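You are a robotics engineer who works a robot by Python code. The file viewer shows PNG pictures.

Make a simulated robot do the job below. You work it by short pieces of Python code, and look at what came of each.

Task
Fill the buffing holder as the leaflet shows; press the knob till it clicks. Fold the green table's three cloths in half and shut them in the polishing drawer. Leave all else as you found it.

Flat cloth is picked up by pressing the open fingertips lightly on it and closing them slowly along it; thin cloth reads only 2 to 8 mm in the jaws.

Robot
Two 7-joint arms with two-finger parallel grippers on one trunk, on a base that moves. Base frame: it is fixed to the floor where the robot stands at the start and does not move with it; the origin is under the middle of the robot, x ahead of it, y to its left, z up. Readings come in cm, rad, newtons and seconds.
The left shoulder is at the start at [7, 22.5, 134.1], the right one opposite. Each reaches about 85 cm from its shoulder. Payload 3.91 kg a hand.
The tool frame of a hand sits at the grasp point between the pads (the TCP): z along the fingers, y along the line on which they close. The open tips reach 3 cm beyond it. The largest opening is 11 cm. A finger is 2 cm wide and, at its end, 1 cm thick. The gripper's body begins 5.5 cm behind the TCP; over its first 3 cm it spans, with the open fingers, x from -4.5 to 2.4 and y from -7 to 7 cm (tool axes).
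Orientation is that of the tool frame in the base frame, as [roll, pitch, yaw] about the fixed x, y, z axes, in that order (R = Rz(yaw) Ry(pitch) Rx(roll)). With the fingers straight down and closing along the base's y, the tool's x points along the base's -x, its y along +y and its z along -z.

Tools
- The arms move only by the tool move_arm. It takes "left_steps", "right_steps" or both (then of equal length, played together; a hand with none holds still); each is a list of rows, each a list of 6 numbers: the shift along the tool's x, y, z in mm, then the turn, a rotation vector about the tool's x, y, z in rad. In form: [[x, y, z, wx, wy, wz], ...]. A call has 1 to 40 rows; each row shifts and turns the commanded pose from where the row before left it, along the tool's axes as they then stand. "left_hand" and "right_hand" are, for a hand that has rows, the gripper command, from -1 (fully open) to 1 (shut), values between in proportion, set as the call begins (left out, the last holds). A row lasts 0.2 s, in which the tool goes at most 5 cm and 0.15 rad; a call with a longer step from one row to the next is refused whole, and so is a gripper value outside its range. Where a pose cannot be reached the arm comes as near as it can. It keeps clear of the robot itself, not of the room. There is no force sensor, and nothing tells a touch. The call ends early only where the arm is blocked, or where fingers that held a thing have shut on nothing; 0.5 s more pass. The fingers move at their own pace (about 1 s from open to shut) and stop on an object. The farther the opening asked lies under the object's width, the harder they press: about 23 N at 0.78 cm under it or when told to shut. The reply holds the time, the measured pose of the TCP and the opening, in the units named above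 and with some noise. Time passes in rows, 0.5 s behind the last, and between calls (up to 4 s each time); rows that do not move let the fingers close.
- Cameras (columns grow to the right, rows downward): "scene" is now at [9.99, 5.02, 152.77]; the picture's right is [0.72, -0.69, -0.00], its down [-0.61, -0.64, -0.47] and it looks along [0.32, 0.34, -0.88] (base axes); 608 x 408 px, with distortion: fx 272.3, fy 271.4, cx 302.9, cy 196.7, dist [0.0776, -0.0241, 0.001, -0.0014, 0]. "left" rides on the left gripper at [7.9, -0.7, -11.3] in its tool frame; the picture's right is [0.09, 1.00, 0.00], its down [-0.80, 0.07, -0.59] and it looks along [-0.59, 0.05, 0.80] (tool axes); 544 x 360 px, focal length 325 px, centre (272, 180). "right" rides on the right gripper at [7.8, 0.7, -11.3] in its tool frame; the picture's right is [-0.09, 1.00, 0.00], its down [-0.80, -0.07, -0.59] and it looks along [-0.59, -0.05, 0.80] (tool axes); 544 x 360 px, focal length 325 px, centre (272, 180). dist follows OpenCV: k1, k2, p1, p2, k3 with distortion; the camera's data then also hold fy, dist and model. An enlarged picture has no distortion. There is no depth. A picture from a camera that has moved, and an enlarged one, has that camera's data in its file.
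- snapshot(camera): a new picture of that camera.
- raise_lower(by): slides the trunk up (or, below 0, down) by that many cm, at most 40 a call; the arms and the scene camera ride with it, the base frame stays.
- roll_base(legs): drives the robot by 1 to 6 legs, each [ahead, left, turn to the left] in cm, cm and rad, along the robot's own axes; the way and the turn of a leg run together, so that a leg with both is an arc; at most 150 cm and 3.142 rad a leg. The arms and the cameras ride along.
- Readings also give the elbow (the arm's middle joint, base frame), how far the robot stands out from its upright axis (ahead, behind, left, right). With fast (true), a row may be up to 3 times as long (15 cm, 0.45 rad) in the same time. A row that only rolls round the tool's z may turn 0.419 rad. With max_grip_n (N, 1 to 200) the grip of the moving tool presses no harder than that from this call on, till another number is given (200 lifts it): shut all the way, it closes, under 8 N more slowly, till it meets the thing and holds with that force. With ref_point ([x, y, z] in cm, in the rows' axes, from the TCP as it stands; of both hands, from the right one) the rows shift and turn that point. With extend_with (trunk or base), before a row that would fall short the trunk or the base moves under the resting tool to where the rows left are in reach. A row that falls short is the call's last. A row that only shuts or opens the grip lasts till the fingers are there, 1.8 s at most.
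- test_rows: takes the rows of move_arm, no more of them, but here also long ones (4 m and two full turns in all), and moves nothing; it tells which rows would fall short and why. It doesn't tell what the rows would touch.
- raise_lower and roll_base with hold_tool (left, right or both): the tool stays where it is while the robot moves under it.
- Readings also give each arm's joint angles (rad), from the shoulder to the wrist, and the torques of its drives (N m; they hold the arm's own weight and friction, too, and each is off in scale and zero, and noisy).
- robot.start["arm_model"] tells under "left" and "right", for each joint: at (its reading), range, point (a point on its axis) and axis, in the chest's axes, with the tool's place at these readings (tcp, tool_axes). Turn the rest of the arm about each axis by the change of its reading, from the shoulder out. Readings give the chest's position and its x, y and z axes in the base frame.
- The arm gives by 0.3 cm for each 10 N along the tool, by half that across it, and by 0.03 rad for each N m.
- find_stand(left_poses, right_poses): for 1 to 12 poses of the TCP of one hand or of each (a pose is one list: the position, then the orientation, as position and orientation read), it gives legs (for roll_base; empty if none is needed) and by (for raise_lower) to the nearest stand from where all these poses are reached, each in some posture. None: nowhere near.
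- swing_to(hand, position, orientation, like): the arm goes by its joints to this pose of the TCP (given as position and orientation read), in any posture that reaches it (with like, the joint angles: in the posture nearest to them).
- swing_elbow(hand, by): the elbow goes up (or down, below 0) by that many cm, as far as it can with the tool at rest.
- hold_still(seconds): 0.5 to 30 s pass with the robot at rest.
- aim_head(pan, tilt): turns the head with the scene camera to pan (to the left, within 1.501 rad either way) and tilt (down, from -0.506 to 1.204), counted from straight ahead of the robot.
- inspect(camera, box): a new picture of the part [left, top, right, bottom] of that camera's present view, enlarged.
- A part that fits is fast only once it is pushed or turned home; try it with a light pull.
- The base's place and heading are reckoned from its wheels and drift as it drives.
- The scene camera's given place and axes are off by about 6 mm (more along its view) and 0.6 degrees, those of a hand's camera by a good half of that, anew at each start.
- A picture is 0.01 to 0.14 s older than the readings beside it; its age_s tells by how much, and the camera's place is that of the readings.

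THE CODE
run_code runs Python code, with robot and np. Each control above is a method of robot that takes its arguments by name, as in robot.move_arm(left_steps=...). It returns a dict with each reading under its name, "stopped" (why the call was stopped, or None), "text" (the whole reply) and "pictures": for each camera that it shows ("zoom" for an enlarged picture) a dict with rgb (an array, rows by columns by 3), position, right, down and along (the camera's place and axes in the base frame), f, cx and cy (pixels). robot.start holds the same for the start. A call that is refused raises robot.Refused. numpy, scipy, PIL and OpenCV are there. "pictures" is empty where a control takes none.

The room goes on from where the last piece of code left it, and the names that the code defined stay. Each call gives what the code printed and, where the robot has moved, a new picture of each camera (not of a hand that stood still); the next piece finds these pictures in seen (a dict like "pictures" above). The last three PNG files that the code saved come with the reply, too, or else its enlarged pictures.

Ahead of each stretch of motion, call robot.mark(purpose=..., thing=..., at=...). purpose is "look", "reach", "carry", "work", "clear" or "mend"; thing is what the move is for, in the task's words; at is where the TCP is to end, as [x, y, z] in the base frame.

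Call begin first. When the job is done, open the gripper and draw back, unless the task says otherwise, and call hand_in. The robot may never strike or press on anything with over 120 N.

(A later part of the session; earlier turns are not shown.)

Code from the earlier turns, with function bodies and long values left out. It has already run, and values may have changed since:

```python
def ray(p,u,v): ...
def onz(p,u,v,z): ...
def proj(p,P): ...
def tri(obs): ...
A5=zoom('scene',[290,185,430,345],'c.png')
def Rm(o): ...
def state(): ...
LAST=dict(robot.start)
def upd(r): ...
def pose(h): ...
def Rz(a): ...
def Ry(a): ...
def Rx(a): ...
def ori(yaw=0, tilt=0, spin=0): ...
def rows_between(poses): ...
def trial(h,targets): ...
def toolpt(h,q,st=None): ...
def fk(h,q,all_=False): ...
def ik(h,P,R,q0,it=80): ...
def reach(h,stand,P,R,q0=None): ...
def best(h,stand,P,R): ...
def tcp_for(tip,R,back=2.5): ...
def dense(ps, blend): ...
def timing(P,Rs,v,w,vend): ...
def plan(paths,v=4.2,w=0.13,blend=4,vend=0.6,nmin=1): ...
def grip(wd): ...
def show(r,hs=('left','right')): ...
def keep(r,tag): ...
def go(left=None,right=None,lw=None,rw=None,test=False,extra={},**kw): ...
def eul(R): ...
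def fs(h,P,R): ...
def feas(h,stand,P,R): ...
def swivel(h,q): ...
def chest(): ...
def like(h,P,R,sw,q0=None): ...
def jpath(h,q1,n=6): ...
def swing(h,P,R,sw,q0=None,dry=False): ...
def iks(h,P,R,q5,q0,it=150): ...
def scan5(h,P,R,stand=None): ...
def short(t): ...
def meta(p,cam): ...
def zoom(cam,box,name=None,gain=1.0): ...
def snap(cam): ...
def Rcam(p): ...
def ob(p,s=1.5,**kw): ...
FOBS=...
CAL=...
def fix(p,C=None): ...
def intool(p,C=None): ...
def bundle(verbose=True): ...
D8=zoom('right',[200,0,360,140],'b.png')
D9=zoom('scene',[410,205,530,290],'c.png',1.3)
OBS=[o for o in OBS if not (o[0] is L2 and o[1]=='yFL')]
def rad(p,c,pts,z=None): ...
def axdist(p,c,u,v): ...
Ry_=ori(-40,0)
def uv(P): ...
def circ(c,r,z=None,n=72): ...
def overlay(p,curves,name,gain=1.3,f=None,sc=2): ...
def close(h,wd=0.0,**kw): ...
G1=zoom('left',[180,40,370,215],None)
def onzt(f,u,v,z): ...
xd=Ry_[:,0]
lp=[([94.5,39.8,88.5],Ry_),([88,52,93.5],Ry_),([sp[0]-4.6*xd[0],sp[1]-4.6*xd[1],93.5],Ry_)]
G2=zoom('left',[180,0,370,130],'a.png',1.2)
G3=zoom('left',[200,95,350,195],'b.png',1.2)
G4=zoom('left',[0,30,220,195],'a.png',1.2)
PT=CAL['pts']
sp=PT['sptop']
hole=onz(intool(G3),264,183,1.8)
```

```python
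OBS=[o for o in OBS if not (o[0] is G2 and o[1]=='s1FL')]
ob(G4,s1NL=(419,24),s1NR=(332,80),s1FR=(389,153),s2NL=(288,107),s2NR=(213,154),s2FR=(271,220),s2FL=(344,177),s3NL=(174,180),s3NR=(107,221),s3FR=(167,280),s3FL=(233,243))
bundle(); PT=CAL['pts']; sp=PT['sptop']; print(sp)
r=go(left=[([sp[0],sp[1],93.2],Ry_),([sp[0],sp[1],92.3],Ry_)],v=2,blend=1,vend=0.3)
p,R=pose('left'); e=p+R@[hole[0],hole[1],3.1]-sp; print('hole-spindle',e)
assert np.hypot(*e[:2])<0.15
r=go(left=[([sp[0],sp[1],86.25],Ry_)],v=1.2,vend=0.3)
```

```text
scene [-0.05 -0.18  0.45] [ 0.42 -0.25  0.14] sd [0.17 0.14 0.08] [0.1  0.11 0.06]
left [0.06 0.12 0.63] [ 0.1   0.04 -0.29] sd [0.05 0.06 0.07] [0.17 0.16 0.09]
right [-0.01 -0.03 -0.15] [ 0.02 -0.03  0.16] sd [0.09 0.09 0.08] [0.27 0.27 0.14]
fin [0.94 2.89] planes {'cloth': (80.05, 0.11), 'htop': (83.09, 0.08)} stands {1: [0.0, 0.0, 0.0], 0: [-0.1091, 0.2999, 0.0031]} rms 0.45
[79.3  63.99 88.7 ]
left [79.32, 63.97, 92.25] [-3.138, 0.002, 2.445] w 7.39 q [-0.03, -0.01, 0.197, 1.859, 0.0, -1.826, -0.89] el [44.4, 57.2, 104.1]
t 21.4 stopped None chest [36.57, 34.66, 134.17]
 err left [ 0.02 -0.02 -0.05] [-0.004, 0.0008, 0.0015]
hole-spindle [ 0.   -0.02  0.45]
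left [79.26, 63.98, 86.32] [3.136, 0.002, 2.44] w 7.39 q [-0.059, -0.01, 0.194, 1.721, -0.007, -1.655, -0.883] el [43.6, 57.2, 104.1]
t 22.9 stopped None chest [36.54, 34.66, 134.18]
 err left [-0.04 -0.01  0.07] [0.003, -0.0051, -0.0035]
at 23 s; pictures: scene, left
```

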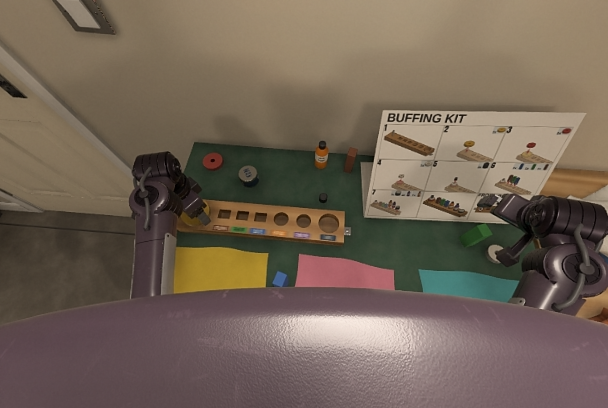

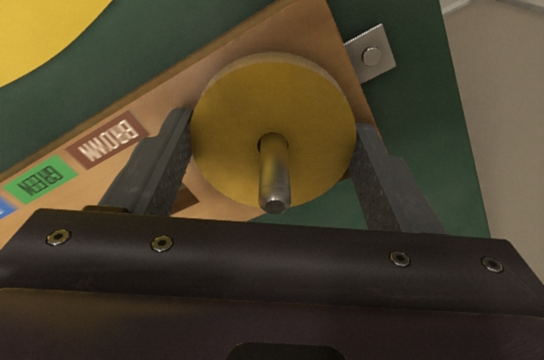

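```python
G5=zoom('left',[200,110,350,225],None)
Rr=ori(-17,0); rd=PT['red']
lp=[([sp[0],sp[1],93.5],Ry_),([92,63.3,92.5],ori(-24,0)),([rd[0]-0.3,rd[1],88.5],Rr)]
go(left=lp+[([rd[0],rd[1],83.15],Rr)],test=True,blend=3)
robot.mark(purpose='clear',thing='yellow buffing wheel',at=[sp[0],sp[1],93.5])
r=close('left',8.4)
robot.mark(purpose='reach',thing='red buffing wheel',at=[rd[0],rd[1],83.15])
r=go(left=lp,blend=3)
H1=zoom('left',[180,20,370,160],'a.png',1.2); H2=zoom('scene',[165,180,255,240],'b.png',1.3)
```

```text
rows 10 every row is in reach
left [79.24, 63.96, 86.25] [3.136, 0.0, 2.44] w 8.38 q [-0.059, -0.01, 0.192, 1.719, -0.007, -1.655, -0.883] el [43.5, 57.2, 104.1]
t 23.7 stopped None chest [36.55, 34.65, 134.17]
left [97.99, 63.08, 88.59] [-3.136, 0.003, 2.845] w 8.38 q [0.602, 0.049, 0.089, 0.944, 0.138, -1.543, -0.532] el [62.0, 58.7, 110.6]
t 25.9 stopped None chest [36.73, 34.65, 134.17]
 err left [0.04 0.03 0.09] [-0.0062, -0.0012, 0.0001]
at 26 s; pictures: scene, left, a.png, b.png
```

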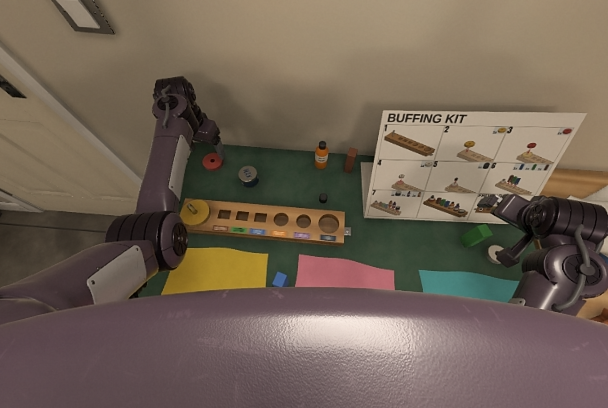

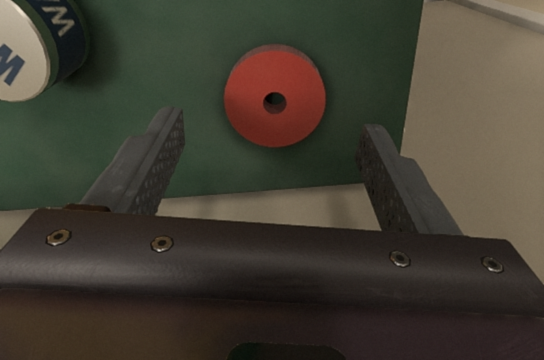

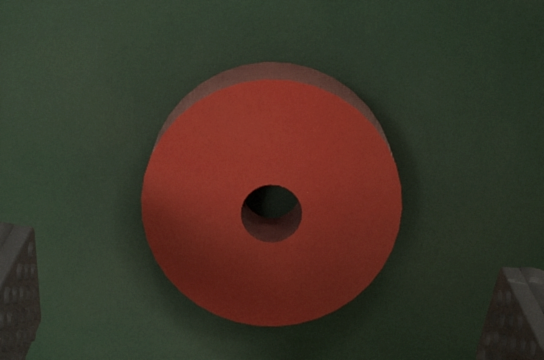

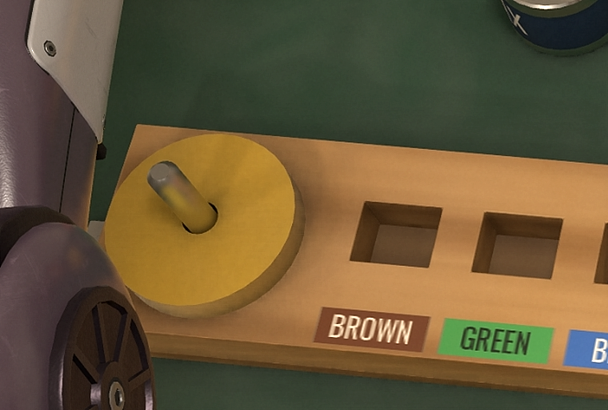

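```python
ob(H1,red=(271.5,213)); ob(H2,sptop=(160,170))
bundle(False); PT=CAL['pts']; rd=PT['red']; sp=PT['sptop']; print(rd,sp,CAL['plane'])
r=go(left=[([rd[0],rd[1],83.15],Rr)],v=2.5,vend=0.4)
r=close('left')
zg=LAST['left_position'][2]
robot.mark(purpose='carry',thing='red buffing wheel',at=[sp[0],sp[1],87.65])
r=go(left=[([rd[0]-0.5,rd[1],88],Rr),([90,63.5,93.6],ori(-26,0)),([sp[0],sp[1],93.6],Ry_),([sp[0],sp[1],92.4],Ry_)],blend=[3,3,1.2],vend=0.3)
H3=zoom('left',[200,65,350,200],'a.png',1.4)
```

```text
[98.28 63.09 81.21] [79.3  64.   88.71] {'cloth': np.float64(80.02914060395527), 'htop': np.float64(83.07549962170782)}
left [98.34, 63.1, 83.02] [3.138, 0.0, 2.843] w 8.38 q [0.674, 0.051, 0.099, 0.677, 0.113, -1.346, -0.515] el [63.6, 58.8, 112.0]
t 27.1 stopped None chest [36.71, 34.66, 134.17]
 err left [ 0.06  0.01 -0.13] [0.0034, -0.0011, -0.0019]
left [98.3, 63.15, 83.02] [3.14, -0.005, 2.843] w 5.84 q [0.677, 0.052, 0.099, 0.67, 0.113, -1.349, -0.515] el [63.7, 58.8, 112.1]
t 28.6 stopped None chest [36.7, 34.66, 134.17]
left [79.21, 63.9, 92.37] [3.135, 0.0, 2.449] w 5.84 q [-0.04, 0.007, 0.173, 1.873, 0.04, -1.826, -0.901] el [44.1, 57.7, 104.1]
t 30.7 stopped None chest [36.58, 34.67, 134.09]
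 err left [-0.09 -0.1  -0.03] [0.0051, -0.0042, 0.0055]
at 31 s; pictures: scene, left, a.png
```

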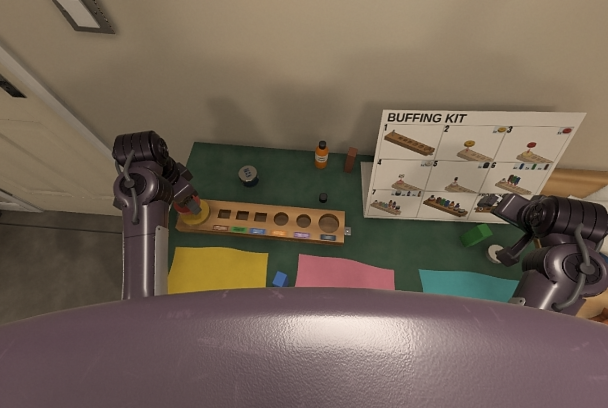

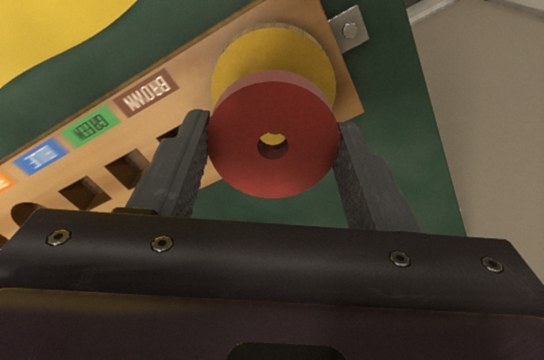

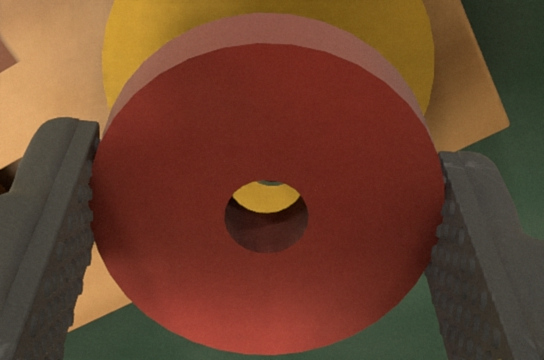

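```python
hole=onz(intool(H3),266,216,1.62); p,R=pose('left'); e=p+R@[hole[0],hole[1],3.0]-sp; print(hole,e)
tx=sp[:2]-(Ry_@[hole[0],hole[1],0])[:2]
assert np.hypot(*e[:2])<0.3
r=go(left=[([*tx,92.0],Ry_),([*tx,87.6],Ry_)],v=1.0,vend=0.3,blend=0.2)
```

```text
[ 0.11 -0.    1.62] [-0.16 -0.01  0.66]
left [79.38, 63.89, 87.65] [-3.14, 0.004, 2.44] w 5.84 q [-0.051, -0.009, 0.185, 1.752, 0.031, -1.7, -0.915] el [43.8, 57.2, 104.0]
t 32.3 stopped None chest [36.55, 34.67, 134.09]
 err left [-0.01 -0.04  0.05] [-0.0038, -0.002, -0.0035]
at 32 s; pictures: scene, left
```

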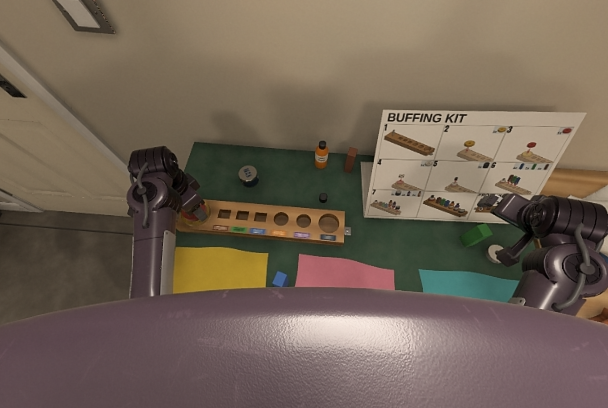

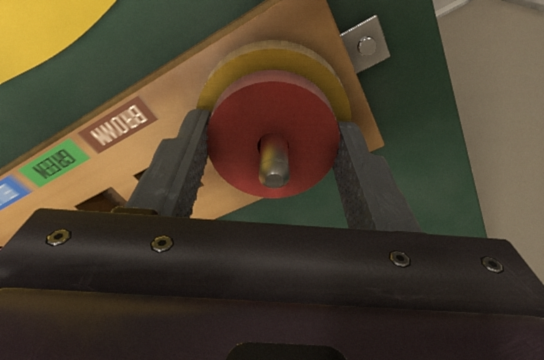

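```python
kn=PT['knob']; wh=onz(fix(A5),359,108,81.4); print(kn,wh)
TW=33
for hd in (-10,0,10):
    Rw=ori(hd,TW); hv=np.array([np.cos(np.radians(hd)),np.sin(np.radians(hd)),0]); Pw=np.array([wh[0],wh[1],83.2])-1.15*hv
    print('white',hd); go(right=[(Pw+[0,0,11]-1.5*hv,ori(hd-10,TW)),(Pw+[0,0,5]-1*hv,Rw),(Pw,Rw)],test=True)
for yaw in (-40,-55,-70,0):
    Rk=ori(yaw,0); print('knob',yaw)
    go(left=[([sp[0],sp[1],93.5],Ry_),([83,38,92],ori((yaw-40)/2,0)),([kn[0],kn[1],88],Rk),([kn[0],kn[1],83.35],Rk)],test=True,blend=3)
scan5('left',[kn[0],kn[1],83.35],ori(-55,0))
```

```text
[84.99 28.96 82.29] [ 68.56 -15.03  81.4 ]
white -10
rows 7 every row is in reach
white 0
rows 9 every row is in reach
white 10
rows 10 every row is in reach
knob -40
rows 13 left hand would fall short: row 10, 11, 12, 13 (row 10: the arm would meet the robot's body; short by 3.9 cm and 0.0 rad; another posture of the arm reaches the last pose; with extend_with the robot looks for a place from which the rows are in reach)
knob -55
rows 13 left hand would fall short: row 10, 11, 12, 13 (row 10: the arm would meet the robot's body; short by 3.5 cm and 0.052 rad; another posture of the arm reaches the last pose; with extend_with the robot looks for a place from which the rows are in reach)
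knob -70
rows 13 left hand would fall short: row 10, 11, 12, 13 (row 10: the arm would meet the robot's body; short by 3.9 cm and 0.105 rad; another posture of the arm reaches the last pose; with extend_with the robot looks for a place from which the rows are in reach)
knob 0
rows 14 left hand would fall short: row 6, 7, 8, 9, 10, 11 (row 6: the arm would meet the robot's body; short by 4.0 cm and 0.052 rad; another posture of the arm reaches the last pose; with extend_with the robot looks for a place from which the rows are in reach)
   [ 0.57 -0.17 -0.59  0.86 -0.9  -1.33  0.52] 0.0 elbow(chest) [ 24.    16.24 -23.77]
   [ 0.46 -0.19 -0.53  0.96 -0.6  -1.43  0.19] 0.0 elbow(chest) [ 21.41  15.67 -25.3 ]
   [ 0.4  -0.21 -0.53  1.02 -0.3  -1.46 -0.09] 0.01 elbow(chest) [ 19.8   15.06 -26.01]
   [ 0.37 -0.24 -0.54  1.04  0.   -1.47 -0.37] 0.01 elbow(chest) [ 18.87  14.26 -26.22]
   [ 0.36 -0.28 -0.55  1.02  0.3  -1.46 -0.64] 0.0 elbow(chest) [ 18.49  13.09 -26.01]
   [ 0.37 -0.34 -0.54  0.96  0.6  -1.43 -0.93] 0.0 elbow(chest) [ 18.54  11.38 -25.32]
   [ 0.4  -0.38 -0.45  0.87  0.9  -1.34 -1.25] 4.19 elbow(chest) [ 19.22  10.4  -24.54]
at 32 s; pictures: scene
```

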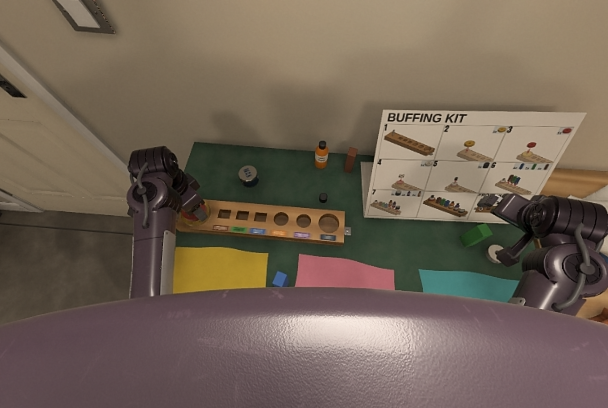

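```python
def tipoff(t,lift=0.12,ahead=0.35):
    t=np.radians(t); return (2.95*np.sin(t)-np.cos(t)+ahead, 2.95*np.cos(t)+np.sin(t)+lift)
def hvec(a): return np.array([np.cos(np.radians(a)),np.sin(np.radians(a)),0])
for yaw,t in ((-35,15),(-35,20),(-25,20),(-35,25)):
    Rk=ori(yaw,t); a,b=tipoff(t,0.25,0.5); Pk=np.array([kn[0],kn[1],80.03+b])-a*hvec(yaw); print('knob',yaw,t,Pk)
    go(left=[([sp[0],sp[1],93.5],Ry_),([82,40,93],ori(-25,t+2,8)),(Pk+[0,0,5],Rk),(Pk,Rk)],test=True,blend=3)
```

```text
knob -35 15 [84.74 29.13 83.39]
rows 13 every row is in reach
knob -35 20 [84.52 29.28 83.39]
rows 13 every row is in reach
knob -25 20 [84.47 29.2  83.39]
rows 13 every row is in reach
knob -35 25 [84.3  29.44 83.38]
rows 13 every row is in reach
at 32 s; pictures: scene
```

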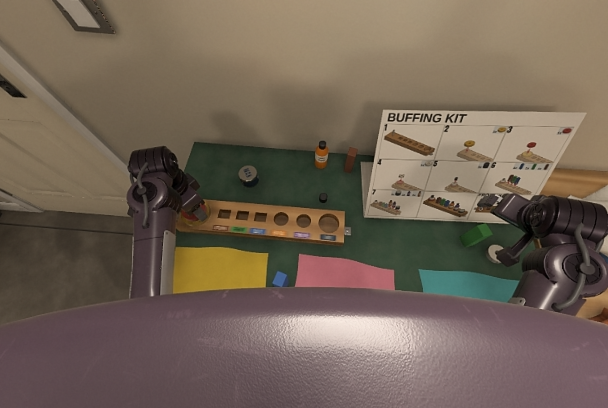

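```python
TK=18; Rk=ori(-33,TK); Pk=np.array([kn[0],kn[1],83.39])-0.65*hvec(-33)
Rw=ori(0,TW); Pw=np.array([wh[0],wh[1],83.2])-1.15*hvec(0)
lp=[([sp[0],sp[1],93.5],Ry_),([82,40,93],ori(-25,TK+2,8)),(Pk+[0,0,4.5]-1.2*hvec(-33),Rk)]
rp=[(Pw+[-2.5,0,12],ori(-10,TW)),(Pw+[-2.5,0,4.5],Rw)]
go(left=lp,right=rp,test=True,blend=3)
robot.mark(purpose='clear',thing='red buffing wheel',at=[sp[0],sp[1],93.5])
r=close('left',6.8)
robot.mark(purpose='reach',thing='white buffing wheel and knob',at=list(map(float,Pw)))
r=go(left=lp,right=rp,rw=6.8,blend=3)
I1=zoom('left',[200,50,350,170],'a.png',1.5); I2=zoom('right',[180,30,370,180],'b.png',1.0)
```

```text
rows 12 every row is in reach
left [79.37, 63.87, 87.6] [-3.14, 0.002, 2.44] w 6.83 q [-0.051, -0.009, 0.183, 1.751, 0.031, -1.698, -0.915] el [43.8, 57.3, 104.0]
t 33.0 stopped None chest [36.55, 34.65, 134.09]
left [83.4, 29.98, 87.95] [3.142, 0.316, 2.567] w 6.83 q [0.096, -0.122, -0.595, 1.515, 0.241, -1.339, -0.215] el [47.8, 52.3, 104.8]
right [64.89, -15.12, 87.7] [3.14, 0.571, 3.136] w 6.83 q [-0.651, 0.291, 0.838, 1.81, -1.026, -0.464, 0.524] el [27.0, 2.2, 110.9]
t 37.1 stopped None chest [36.49, 34.45, 134.16]
 err left [-0.04  0.02  0.06] [-0.0013, -0.0013, 0.0012]
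 err right [-0.02 -0.09  0.  ] [0.0014, 0.005, -0.0047]
at 37 s; pictures: scene, right, left, a.png, b.png
```

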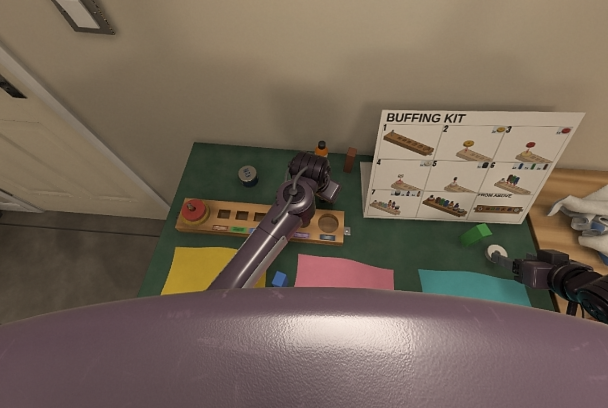

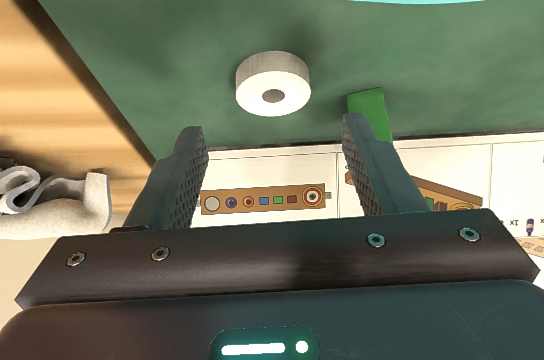

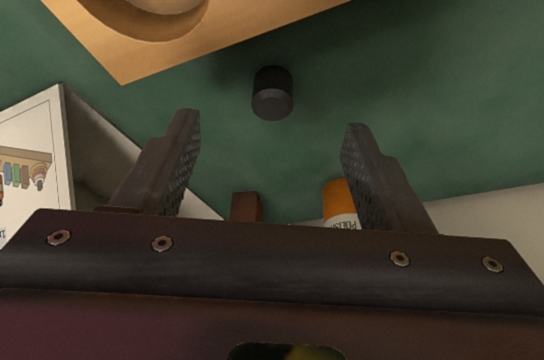

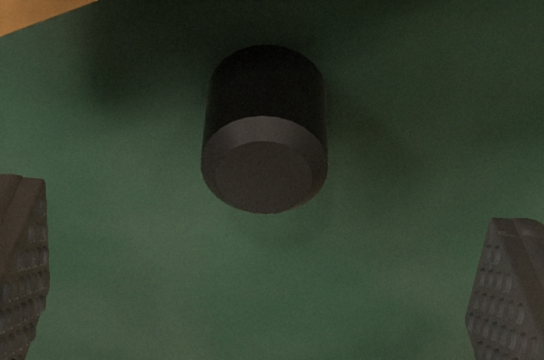

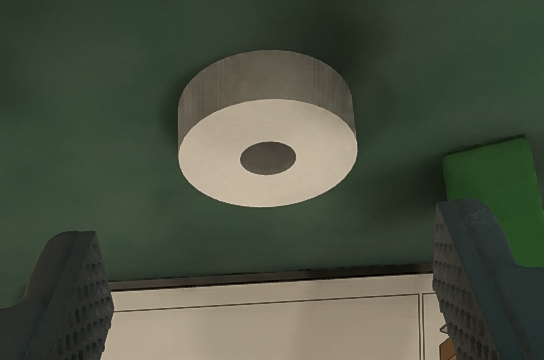

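```python
I3=zoom('scene',[445,210,535,275],'a.png',1.2); I4=zoom('scene',[165,180,255,240],'b.png',1.3); I5=zoom('left',[20,0,240,150],'c.png',1.2)
R3=meta(seen['right'],'right')
```

```text
at 37 s; pictures: a.png, b.png, c.png
```

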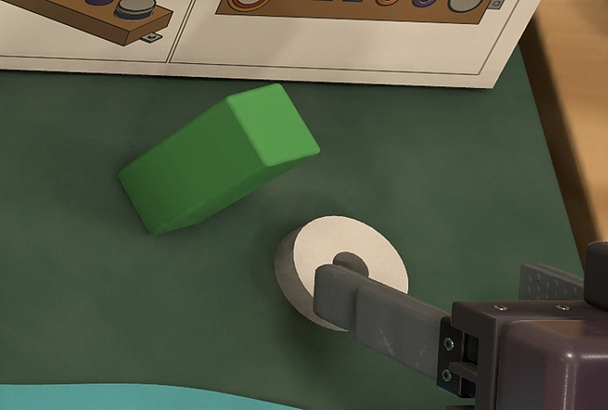

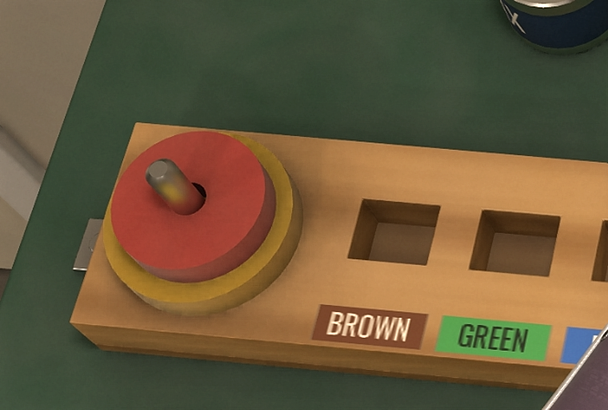

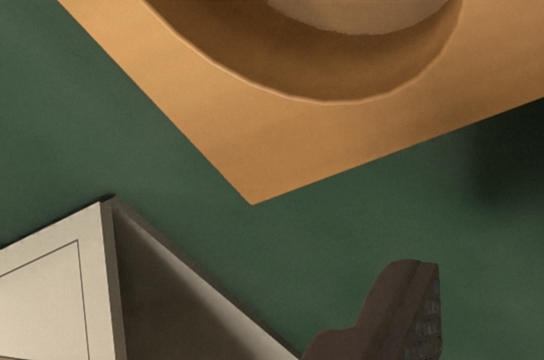

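```python
ob(I1,2.5,knob=(263,176)); ob(I2,white=(268,158)); ob(I3,2.5,white=(350,268)); ob(A5,white=(359,108))
ob(I3,2.5,grFL=(226,97),grFR=(279,83),grNR=(320,153),grNL=(264,167),lfBR=(491,88)); ob(D9,2.5,grFL=(341,98),grFR=(381,87),grNR=(412,139),grNL=(371,152))
ob(D8,4,grFR=(331,131),grFL=(404,52),grNR=(215,76)); ob(D8,2,lfBR=(51,222)); ob(A5,2,lfBR=(429,70))
ob(I5,hFR=(252,205),lfBL=(101,202)); ob(I4,sptop=(158,168),hFL=(135,123),hNL=(71,322),s1NL=(348,258),s1FL=(362,199),s1FR=(440,205),s1NR=(429,264))
FOBS+=[(I2,1,-1,95,231),(I2,-1,-1,114,310),(I2,1,1,437,202),(I2,-1,1,433,282),(I1,1,-1,45,179),(I1,1,1,491,218),(I1,-1,1,466,318)]
bundle(); PT=CAL['pts']
for n in ('white','knob','sptop','grFL','grFR','grNR','grNL'): print(n,PT[n],CAL['sd']['pts'][n])
wh=PT['white']; kn=PT['knob']
overlay(I2,[circ(wh,2.25),circ(wh,0.72),circ(wh,2.25,80.03)],'a.png',1.0)
overlay(I1,[circ(kn,0.9),circ(kn,1.2,kn[2]-0.3),circ(kn,1.2,80.03)],'b.png',1.8)
```

```text
scene [ 0.04 -0.14  0.46] [ 0.45 -0.31  0.12] sd [0.13 0.12 0.06] [0.09 0.09 0.04]
left [0.05 0.17 0.6 ] [ 0.16  0.07 -0.27] sd [0.04 0.06 0.07] [0.14 0.13 0.08]
right [-0.01 -0.03 -0.15] [-0.11 -0.03  0.21] sd [0.07 0.09 0.08] [0.25 0.23 0.12]
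fin [0.94 2.84] planes {'cloth': (80.05, 0.11), 'htop': (83.1, 0.08)} stands {1: [0.0, 0.0, 0.0], 0: [-0.1031, 0.2567, 0.0033]} rms 0.44
white [ 68.55 -15.1   81.32] [0.13 0.04 0.12]
knob [84.99 28.93 82.32] [0.04 0.04 0.08]
sptop [79.31 63.99 88.75] [0.03 0.02 0.1 ]
grFL [73.32 -7.43 88.65] [0.17 0.14 0.26]
grFR [73.87 -9.61 88.67] [0.2  0.19 0.3 ]
grNR [ 70.89 -10.06  89.08] [0.23 0.28 0.41]
grNL [70.12 -7.44 89.59] [ 8.41 16.25 24.36]
at 37 s; pictures: a.png, b.png
```

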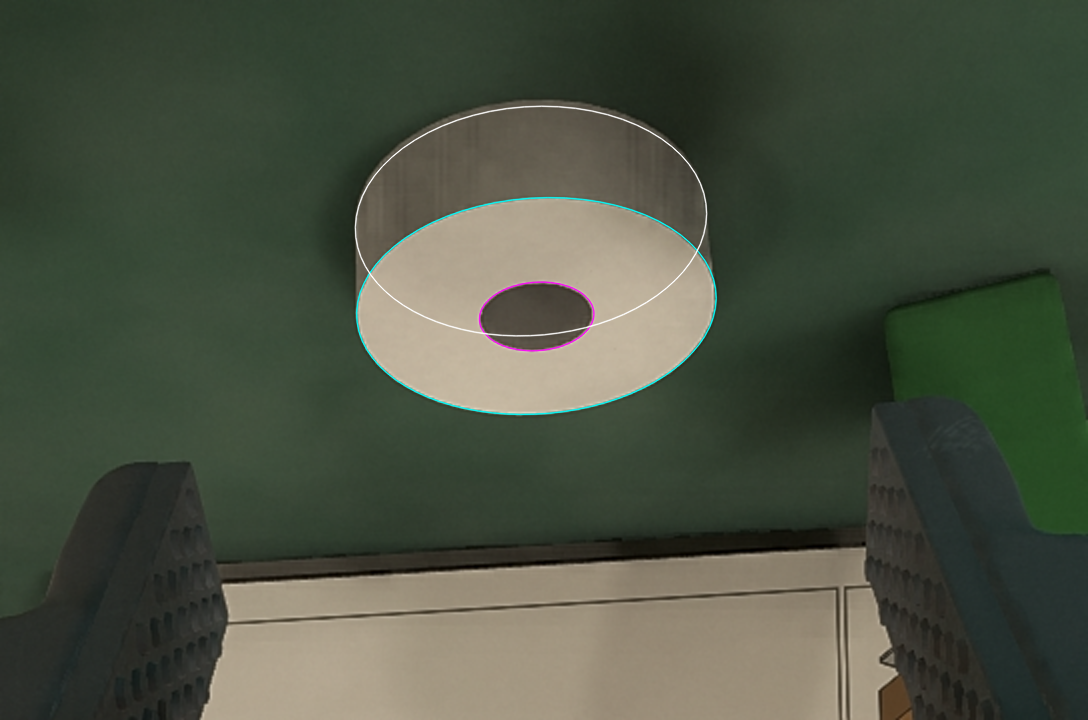

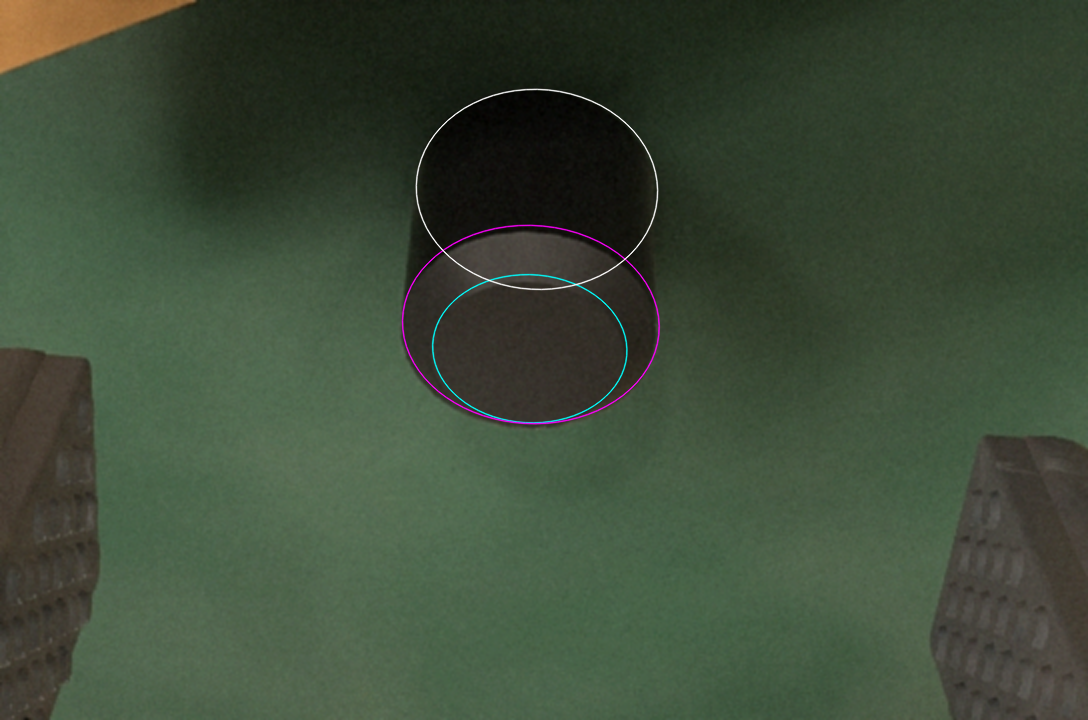

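```python
Pk=np.array([kn[0],kn[1],83.39])-0.65*hvec(-33); Pw=np.array([wh[0],wh[1],83.12])-1.15*hvec(0)
r=go(left=[(Pk+[0,0,1.5],Rk),(Pk,Rk)],right=[(Pw+[-0.3,0,1.5],Rw),(Pw,Rw)],lw=4.4,v=2.2,vend=0.35,blend=1)
r=upd(robot.move_arm(left_steps=[[0]*6],right_steps=[[0]*6],left_hand=1,right_hand=1)); show(r)
J1=zoom('left',[200,80,350,200],'a.png',1.8); J2=zoom('right',[190,70,360,200],'b.png',1.0)
GK=pose('left'); GW=pose('right')
```

```text
left [84.48, 29.35, 83.38] [3.142, 0.314, 2.567] w 4.46 q [0.148, -0.12, -0.579, 1.339, 0.066, -1.211, -0.049] el [49.4, 52.4, 105.1]
right [67.44, -15.07, 83.07] [-3.138, 0.578, -3.135] w 6.83 q [-0.559, 0.305, 0.724, 1.648, -0.892, -0.459, 0.389] el [29.4, 1.9, 109.4]
t 39.0 stopped None chest [36.53, 34.42, 134.13]
 err left [ 0.03  0.07 -0.01] [-0.0002, 0.0003, 0.0012]
 err right [ 0.04  0.03 -0.05] [-0.003, -0.0021, 0.0046]
left [84.5, 29.29, 83.42] [-3.142, 0.311, 2.567] w 2.28 q [0.152, -0.122, -0.581, 1.337, 0.068, -1.215, -0.049] el [49.5, 52.4, 105.1]
right [67.39, -15.02, 83.13] [3.14, 0.583, -3.136] w 4.32 q [-0.562, 0.304, 0.728, 1.649, -0.895, -0.452, 0.391] el [29.4, 2.0, 109.5]
t 40.2 stopped None chest [36.53, 34.43, 134.13]
at 40 s; pictures: scene, right, left, a.png, b.png
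```

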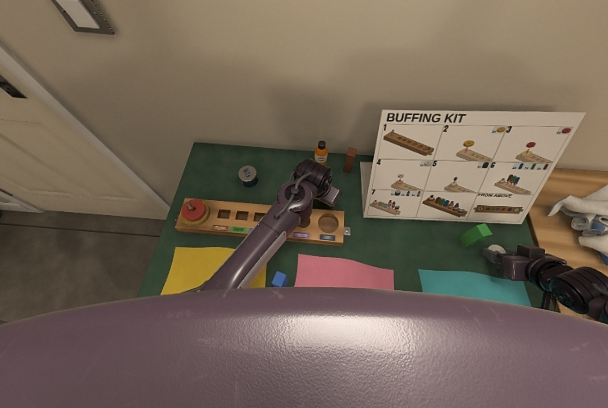

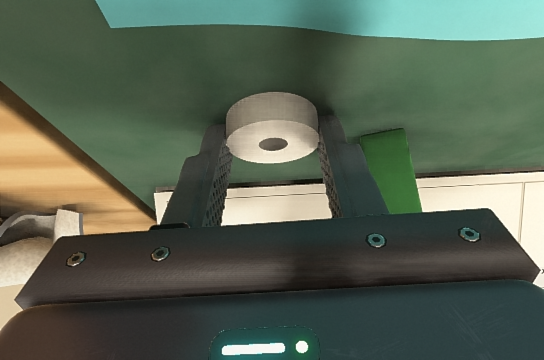

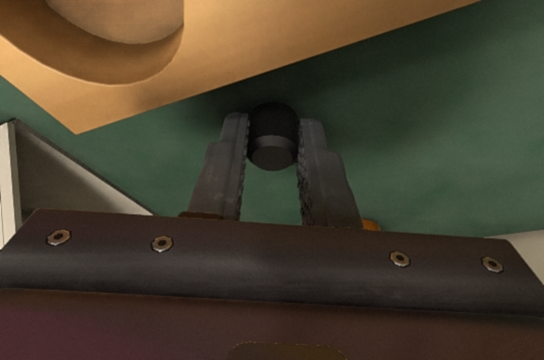

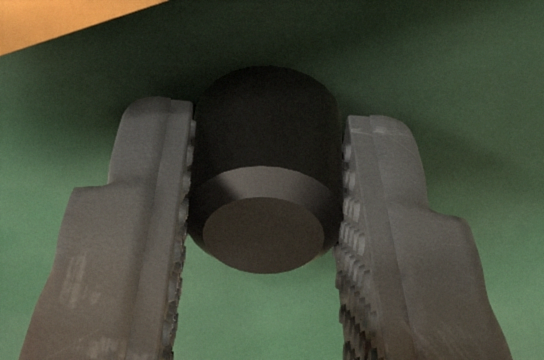

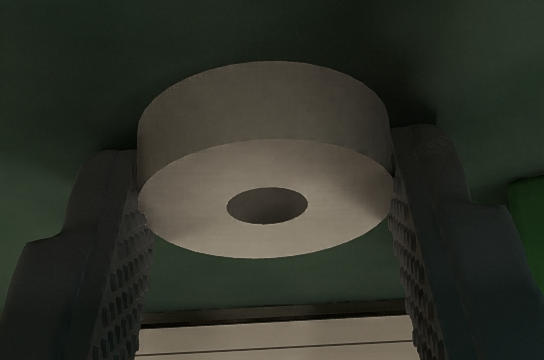

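```python
wtop=GW[1].T@(onz(fix(J2),267,205,81.32)-GW[0]); wax_=GW[1].T@np.array([0,0,1.])
ktop=GK[1].T@(onz(fix(J1),264,235,82.33)-GK[0]); kax=GK[1].T@np.array([0,0,1.])
print(wtop,wax_,ktop,kax)
sp=PT['sptop']
lp=[(Pk+[0,0,7],Rk),([87,52,95],ori(-15,TK+3)),([85,80,95],ori(15,TK+3))]
for hd in (55,65):
    Rs=ori(hd,TW); Ps=np.array([sp[0],sp[1],88.75+0.6+1.4])-Rs@wtop
    rp=[(Pw+[-1,0,11],Rw),([74,12,96],ori(10,TW)),([76,42,96],ori(hd-12,TW)),(Ps-3.5*hvec(hd)+[0,0,1.5],Rs)]
    print(hd,Ps); go(left=lp,right=rp,test=True)
    go(left=lp,right=rp+[(Ps,Rs),(Ps-[0,0,3.5],Rs)],test=True)
```

```text
[ 0.08 -0.03  2.12] [-0.55  0.   -0.83] [-0.32  0.01  1.25] [-0.31  0.   -0.95]
55 [78.66 63.12 92.57]
rows 23 right hand would fall short: row 23 (row 23: the arm would meet the robot's body; short by 0.9 cm and 0.017 rad; another posture of the arm reaches the last pose; with extend_with the robot looks for a place from which the rows are in reach)
rows 25 right hand would fall short: row 22 (row 22: the arm would meet the robot's body; short by 1.0 cm and 0.017 rad; the last pose is in reach with the trunk moved by -5.0 cm; with extend_with the robot looks for a place from which the rows are in reach)
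65 [78.82 63.02 92.57]
rows 23 every row is in reach
rows 25 right hand would fall short: row 22 (row 22: the arm would meet the robot's body; short by 0.8 cm and 0.0 rad; the last pose is in reach with the trunk moved by -5.0 cm; with extend_with the robot looks for a place from which the rows are in reach)
at 40 s; pictures: scene
```

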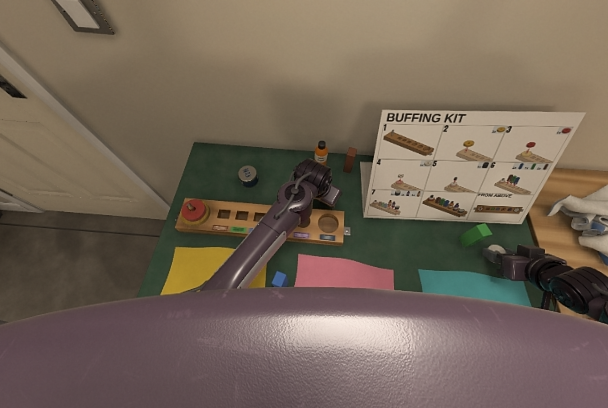

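```python
for hd in (72,80,90,100):
    Rs=ori(hd,TW); Ps=np.array([sp[0],sp[1],88.75+0.6+1.4])-Rs@wtop
    rp=[(Pw+[-1,0,11],Rw),([74,12,96],ori(10,TW)),([76,42,96],ori(hd-12,TW)),(Ps-3.5*hvec(hd)+[0,0,1.5],Rs)]
    print(hd,Ps)
    go(left=lp,right=rp+[(Ps,Rs),(Ps-[0,0,3.5],Rs)],test=True,blend=[4,4,4,1,0.3])
    scan5('right',Ps-[0,0,3.5],Rs)
```

```text
72 [78.94 62.97 92.57]
rows 25 right hand would fall short: row 22 (row 22: the arm would meet the robot's body; short by 1.0 cm and 0.0 rad; the last pose is in reach with the trunk moved by -5.0 cm; with extend_with the robot looks for a place from which the rows are in reach)
   [ 0.78 -0.23 -1.2   0.84 -0.9  -0.64  0.85] 9.49 elbow(chest) [ 27.44 -13.95 -19.95]
   [ 0.59 -0.32 -1.04  0.9  -0.6  -0.76  0.45] 0.0 elbow(chest) [ 23.22 -11.66 -22.59]
   [ 0.34 -0.38 -0.74  0.97 -0.3  -0.95 -0.16] 3.53 elbow(chest) [ 17.22 -10.22 -25.26]
   [ 0.18 -0.38 -0.59  1.03  0.   -1.02 -0.62] 11.97 elbow(chest) [ 13.43 -10.43 -26.62]
   [ 2.34 -0.38  2.55  2.49  0.3  -1.72 -2.98] 90.03 elbow(chest) [ 28.14 -12.56  18.5 ]
   [ 0.   -0.38 -0.41  1.19  0.6  -1.05 -1.46] 28.72 elbow(chest) [  8.65 -10.73 -27.52]
   [-0.03 -0.38 -0.33  1.27  0.9  -1.02 -1.86] 36.88 elbow(chest) [  7.96 -10.85 -27.61]
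80 [79.09 62.93 92.57]
rows 25 right hand would fall short: row 22 (row 22: the arm would meet the robot's body; short by 0.6 cm and 0.0 rad; the last pose is in reach with the trunk moved by -5.0 cm; with extend_with the robot looks for a place from which the rows are in reach)
   [ 0.9  -0.27 -1.38  0.76 -0.9  -0.36  0.86] 6.31 elbow(chest) [ 29.12 -12.64 -17.35]
   [ 0.51 -0.38 -0.8   0.85 -0.6  -0.85  0.07] 0.42 elbow(chest) [ 21.21 -10.13 -23.16]
   [ 0.3  -0.38 -0.58  0.95 -0.3  -1.02 -0.44] 8.81 elbow(chest) [ 16.52 -10.45 -25.65]
   [ 0.17 -0.38 -0.48  1.03  0.   -1.1  -0.86] 16.16 elbow(chest) [ 13.28 -10.61 -26.74]
   [ 0.09 -0.38 -0.41  1.11  0.3  -1.13 -1.24] 23.06 elbow(chest) [ 11.12 -10.72 -27.23]
   [ 0.05 -0.38 -0.36  1.17  0.6  -1.13 -1.6 ] 29.72 elbow(chest) [  9.98 -10.81 -27.43]
   [ 0.04 -0.38 -0.3   1.22  0.9  -1.11 -1.95] 36.33 elbow(chest) [  9.79 -10.9  -27.49]
90 [79.28 62.91 92.57]
rows 27 right hand would fall short: row 24, 27 (row 24: the arm would meet the robot's body; short by 1.0 cm and 0.0 rad; the last pose is in reach with the trunk moved by -5.0 cm; with extend_with the robot looks for a place from which the rows are in reach)
   [ 0.77 -0.38 -0.98  0.61 -0.9  -0.57  0.3 ] 2.19 elbow(chest) [ 26.42  -9.93 -18.78]
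   [ 0.47 -0.38 -0.57  0.78 -0.6  -0.96 -0.3 ] 7.5 elbow(chest) [ 20.64 -10.47 -23.68]
   [ 0.3  -0.38 -0.42  0.92 -0.3  -1.12 -0.74] 14.39 elbow(chest) [ 16.61 -10.71 -25.74]
   [ 0.2  -0.38 -0.36  1.02  0.   -1.2  -1.1 ] 20.22 elbow(chest) [ 14.04 -10.8  -26.63]
   [ 0.14 -0.38 -0.33  1.08  0.3  -1.23 -1.43] 25.49 elbow(chest) [ 12.58 -10.85 -27.01]
   [ 0.12 -0.38 -0.31  1.12  0.6  -1.24 -1.75] 30.57 elbow(chest) [ 12.03 -10.9  -27.14]
   [ 1.92 -0.38  2.55  2.37  0.9  -1.07  2.49] 72.0 elbow(chest) [ 33.78 -12.55   8.28]
100 [79.47 62.92 92.57]
rows 28 right hand would fall short: row 25, 26, 27, 28 (row 25: the arm would meet the robot's body; short by 0.9 cm and 0.0 rad; the last pose is in reach with the trunk moved by -10.0 cm; with extend_with the robot looks for a place from which the rows are in reach)
   [ 0.79 -0.38 -0.81  0.45 -0.9  -0.61 -0.02] 7.73 elbow(chest) [ 27.12 -10.13 -18.16]
   [ 0.48 -0.38 -0.38  0.72 -0.6  -1.07 -0.6 ] 13.02 elbow(chest) [ 21.24 -10.77 -23.47]
   [ 0.33 -0.38 -0.29  0.87 -0.3  -1.22 -0.97] 18.62 elbow(chest) [ 17.65 -10.92 -25.42]
   [ 0.25 -0.38 -0.27  0.97  0.   -1.29 -1.29] 23.16 elbow(chest) [ 15.56 -10.96 -26.23]
   [ 0.21 -0.38 -0.27  1.02  0.3  -1.32 -1.59] 27.21 elbow(chest) [ 14.54 -10.97 -26.56]
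   [ 0.21 -0.38 -0.26  1.05  0.6  -1.33 -1.88] 31.19 elbow(chest) [ 14.34 -10.99 -26.63]
   [ 1.76 -0.38  2.55  2.23  0.9  -1.05  2.65] 73.2 elbow(chest) [ 34.76 -12.54   3.8 ]
at 40 s; pictures: scene
```

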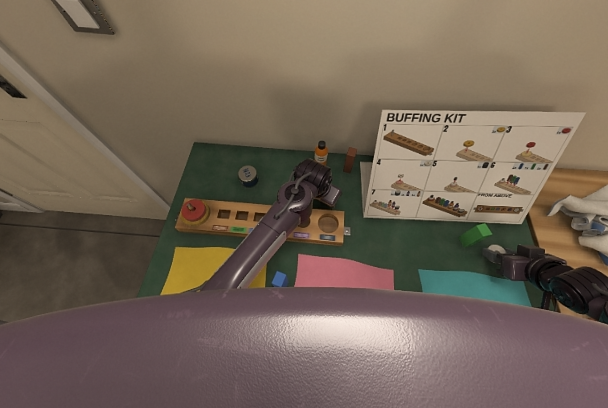

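```python
dz=np.array([0,0,7.])
for hd in (60,68):
    Rs=ori(hd,TW); Ps=np.array([sp[0],sp[1],88.75+0.6+1.4])-Rs@wtop
    lp=[(Pk+[0,0,8],Rk),([88,52,99],ori(-18,TK+6)),([86,80,101.5],ori(8,TK+8))]
    rp=[(Pw+[-1,0,11],Rw),([74,12,98],ori(10,TW)),([76,42,101],ori(hd-12,TW)),(Ps-4.5*hvec(hd)+[0,0,1.5]+dz,Rs)]
    print(hd); go(left=lp,right=rp,test=True)
    go(left=lp,right=rp+[(Ps+dz,Rs),(Ps-[0,0,3.5]+dz,Rs)],test=True,blend=[4,4,4,1,0.3])
    scan5('right',Ps-[0,0,3.5]+dz,Rs)
```

```text
60
rows 23 every row is in reach
rows 25 right hand would fall short: row 23 (row 23: the arm would meet the robot's body; short by 1.9 cm and 0.0 rad; another posture of the arm reaches the last pose; with extend_with the robot looks for a place from which the rows are in reach)
   [ 0.82 -0.24 -1.22  1.08 -0.9  -0.84  1.19] 4.0 elbow(chest) [ 28.25 -13.7  -18.96]
   [ 0.57 -0.3  -1.03  1.15 -0.6  -1.01  0.69] 0.0 elbow(chest) [ 22.87 -12.24 -23.1 ]
   [ 0.38 -0.36 -0.9   1.2  -0.3  -1.12  0.23] 0.0 elbow(chest) [ 18.19 -10.54 -24.99]
   [ 0.26 -0.38 -0.83  1.22  0.   -1.15 -0.16] 4.25 elbow(chest) [ 15.02 -10.09 -26.01]
   [ 2.82 -0.38  2.55  2.49  0.3  -1.56 -2.98] 97.99 elbow(chest) [ 17.13 -12.57  26.33]
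   [-0.81 -0.38 -0.23  2.03  0.6  -0.45 -2.98] 67.59 elbow(chest) [-11.89 -11.04 -20.55]
   [-0.02 -0.38 -0.62  1.31  0.9  -1.05 -1.4 ] 27.48 elbow(chest) [  7.78 -10.38 -27.41]
68
rows 23 every row is in reach
rows 25 every row is in reach
   [ 1.05 -0.24 -1.48  1.06 -0.9  -0.49  1.35] 2.58 elbow(chest) [ 31.69 -13.7  -14.12]
   [ 0.48 -0.34 -0.87  1.14 -0.6  -1.05  0.38] 0.0 elbow(chest) [ 20.71 -11.05 -23.93]
   [ 0.31 -0.38 -0.76  1.18 -0.3  -1.14 -0.05] 3.21 elbow(chest) [ 16.58 -10.18 -25.5 ]
   [ 0.2  -0.38 -0.71  1.22  0.   -1.18 -0.43] 8.85 elbow(chest) [ 13.7  -10.25 -26.47]
   [ 2.6  -0.38  2.55  2.49  0.3  -1.59 -2.98] 92.97 elbow(chest) [ 22.57 -12.57  23.46]
   [-0.84 -0.38 -0.15  2.01  0.6  -0.53 -2.98] 67.41 elbow(chest) [-12.58 -11.19 -20.  ]
   [ 0.01 -0.38 -0.57  1.31  0.9  -1.14 -1.55] 28.45 elbow(chest) [  8.77 -10.46 -27.39]
at 40 s; pictures: scene
```

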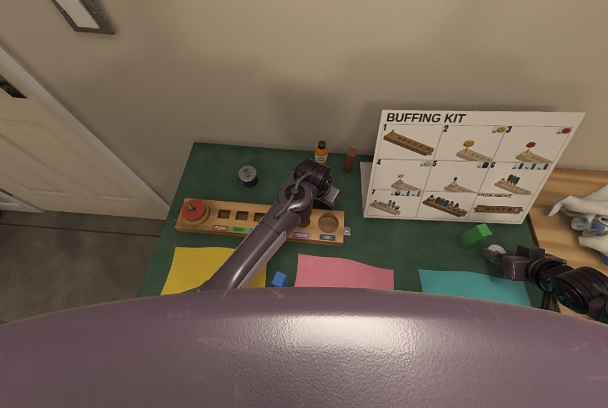

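```python
dz=np.array([0,0,8.])
for hd in (68,72,76):
    Rs=ori(hd,TW); Ps=np.array([sp[0],sp[1],88.75+0.6+1.4])-Rs@wtop
    lp=[(Pk+[0,0,8],Rk),([88,54,99],ori(-18,TK+6)),([86,82,102],ori(8,TK+8))]
    rp=[(Pw+[-1,0,11],Rw),([74,10,98],ori(10,TW)),([77,38,102],ori(hd-12,TW)),(Ps+[0,0,2.2]+dz,Rs)]
    print(hd); go(left=lp,right=rp,test=True)
    go(left=lp,right=rp+[(Ps-[0,0,3.5]+dz,Rs)],test=True,blend=[4,4,4,0.3])
```

```text
68
rows 24 every row is in reach
rows 25 every row is in reach
72
rows 24 every row is in reach
rows 25 every row is in reach
76
rows 24 every row is in reach
rows 26 every row is in reach
at 40 s; pictures: scene
```

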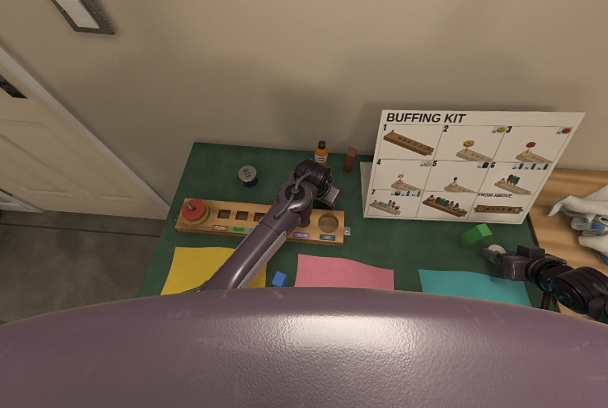

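```python
hd=72; Rs=ori(hd,TW); Ps=np.array([sp[0],sp[1],88.75+0.6+1.4])-Rs@wtop
rp=[(Pw+[-1,0,11.5],Rw),([74,10,98],ori(10,TW)),([77,38,102],ori(hd-12,TW)),(Ps+[0,0,2.4]+dz,Rs)]
robot.mark(purpose='carry',thing='white buffing wheel',at=list(map(float,Ps-[0,0,3.45])))
r=go(left=lp,right=rp)
assert r['stopped'] is None
r=upd(robot.raise_lower(by=-8)); show(r)
K1=zoom('right',[190,20,360,180],'a.png',1.2); K2=zoom('scene',[140,160,260,240],'b.png',1.3)
```

```text
left [86.16, 82.14, 101.85] [-3.136, 0.456, -2.998] w 2.28 q [0.312, -0.054, 0.71, 1.812, 0.12, -1.628, -0.7] el [54.0, 56.8, 106.0]
right [79.18, 63.02, 102.65] [-3.14, 0.573, -1.887] w 4.29 q [0.946, -0.257, -1.154, 1.173, -1.08, -0.71, 1.178] el [66.9, 21.4, 118.1]
t 46.2 stopped None chest [36.78, 34.94, 134.1]
 err left [ 0.16  0.14 -0.15] [-0.0047, -0.0029, 0.0015]
 err right [ 0.24  0.05 -0.32] [-0.0032, -0.0004, -0.0029]
left [86.1, 82.13, 93.9] [-3.136, 0.456, -2.998] w 2.28 q [0.311, -0.051, 0.705, 1.813, 0.145, -1.63, -0.717] el [54.0, 56.9, 98.0]
right [79.1, 63.06, 94.68] [-3.14, 0.573, -1.885] w 4.29 q [0.955, -0.255, -1.162, 1.173, -1.079, -0.702, 1.189] el [67.0, 21.4, 110.2]
t 47.7 stopped None chest [36.72, 34.94, 126.1]
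at 48 s; pictures: scene, right, left, a.png, b.png
```

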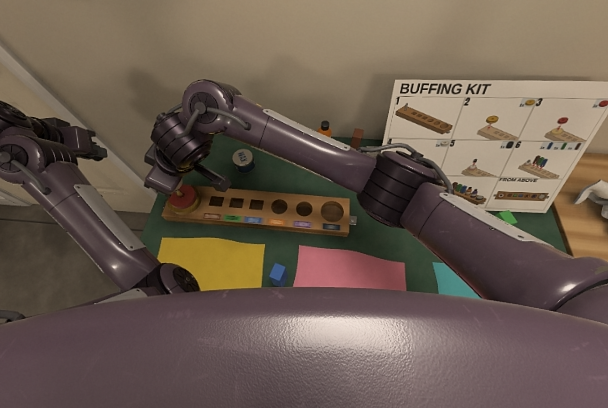

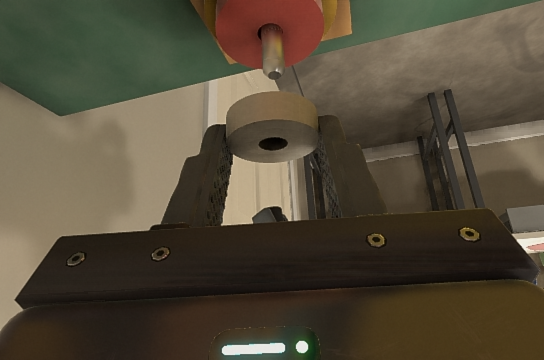

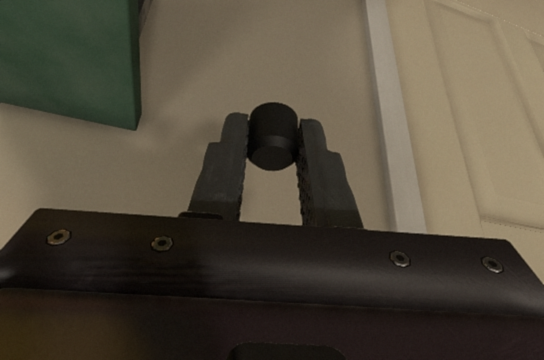

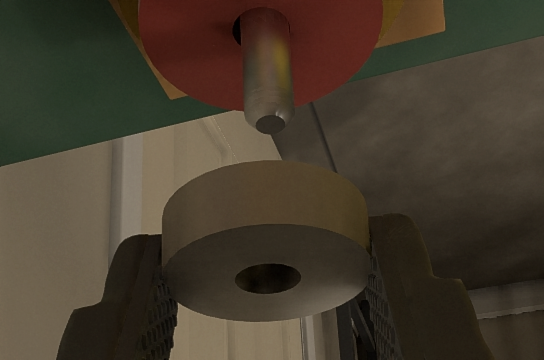

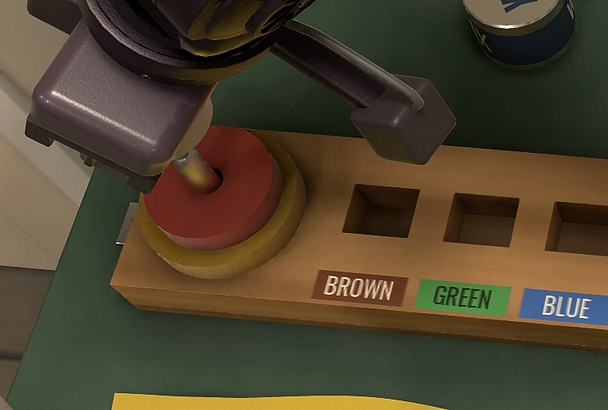

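```python
f=fix(K1); print('tip pred',proj(f,sp),'seen',(271,125),'hFL',proj(f,PT['hFL']),'hNL',proj(f,PT['hNL']))
print('hole pred',proj(intool(K1),wtop),'seen',(268,278))
print('tip on z',onz(f,271,125,88.75),onz(f,271,125,88.6),'hFL',onz(f,170,99,83.1)-PT['hFL'],'hNL',onz(f,445,30,83.1)-PT['hNL'])
f2=fix(K2); print('scene tip',proj(f2,sp),proj(f2,PT['hNL']),proj(f2,PT['s1NL']))
# wheel outline in the tool frame
def circ3(c,ax,r,n=72):
    ax=np.array(ax)/np.linalg.norm(ax); a=np.cross(ax,[0,1,0]); a/=np.linalg.norm(a); b=np.cross(ax,a)
    return np.array([c+r*(np.cos(t)*a+np.sin(t)*b) for t in np.linspace(0,2*np.pi,n)])
overlay(K1,[circ3(wtop,wax_,2.25),circ3(wtop,wax_,0.72),circ3(wtop-1.4*wax_,wax_,2.25)],'a.png',1.6,f=intool(K1))
```

```text
tip pred [262.5  118.92] seen (271, 125) hFL [164.05  94.24] hNL [439.83  22.85]
hole pred [266.58 277.74] seen (268, 278)
tip on z [79.21 64.27 88.75] [79.27 64.45 88.6 ] hFL [-0.06  0.28 -0.  ] hNL [-0.1   0.34  0.01]
scene tip [182.02 153.13] [111.21 284.14] [342.75 232.08]
at 48 s; pictures: a.png
```

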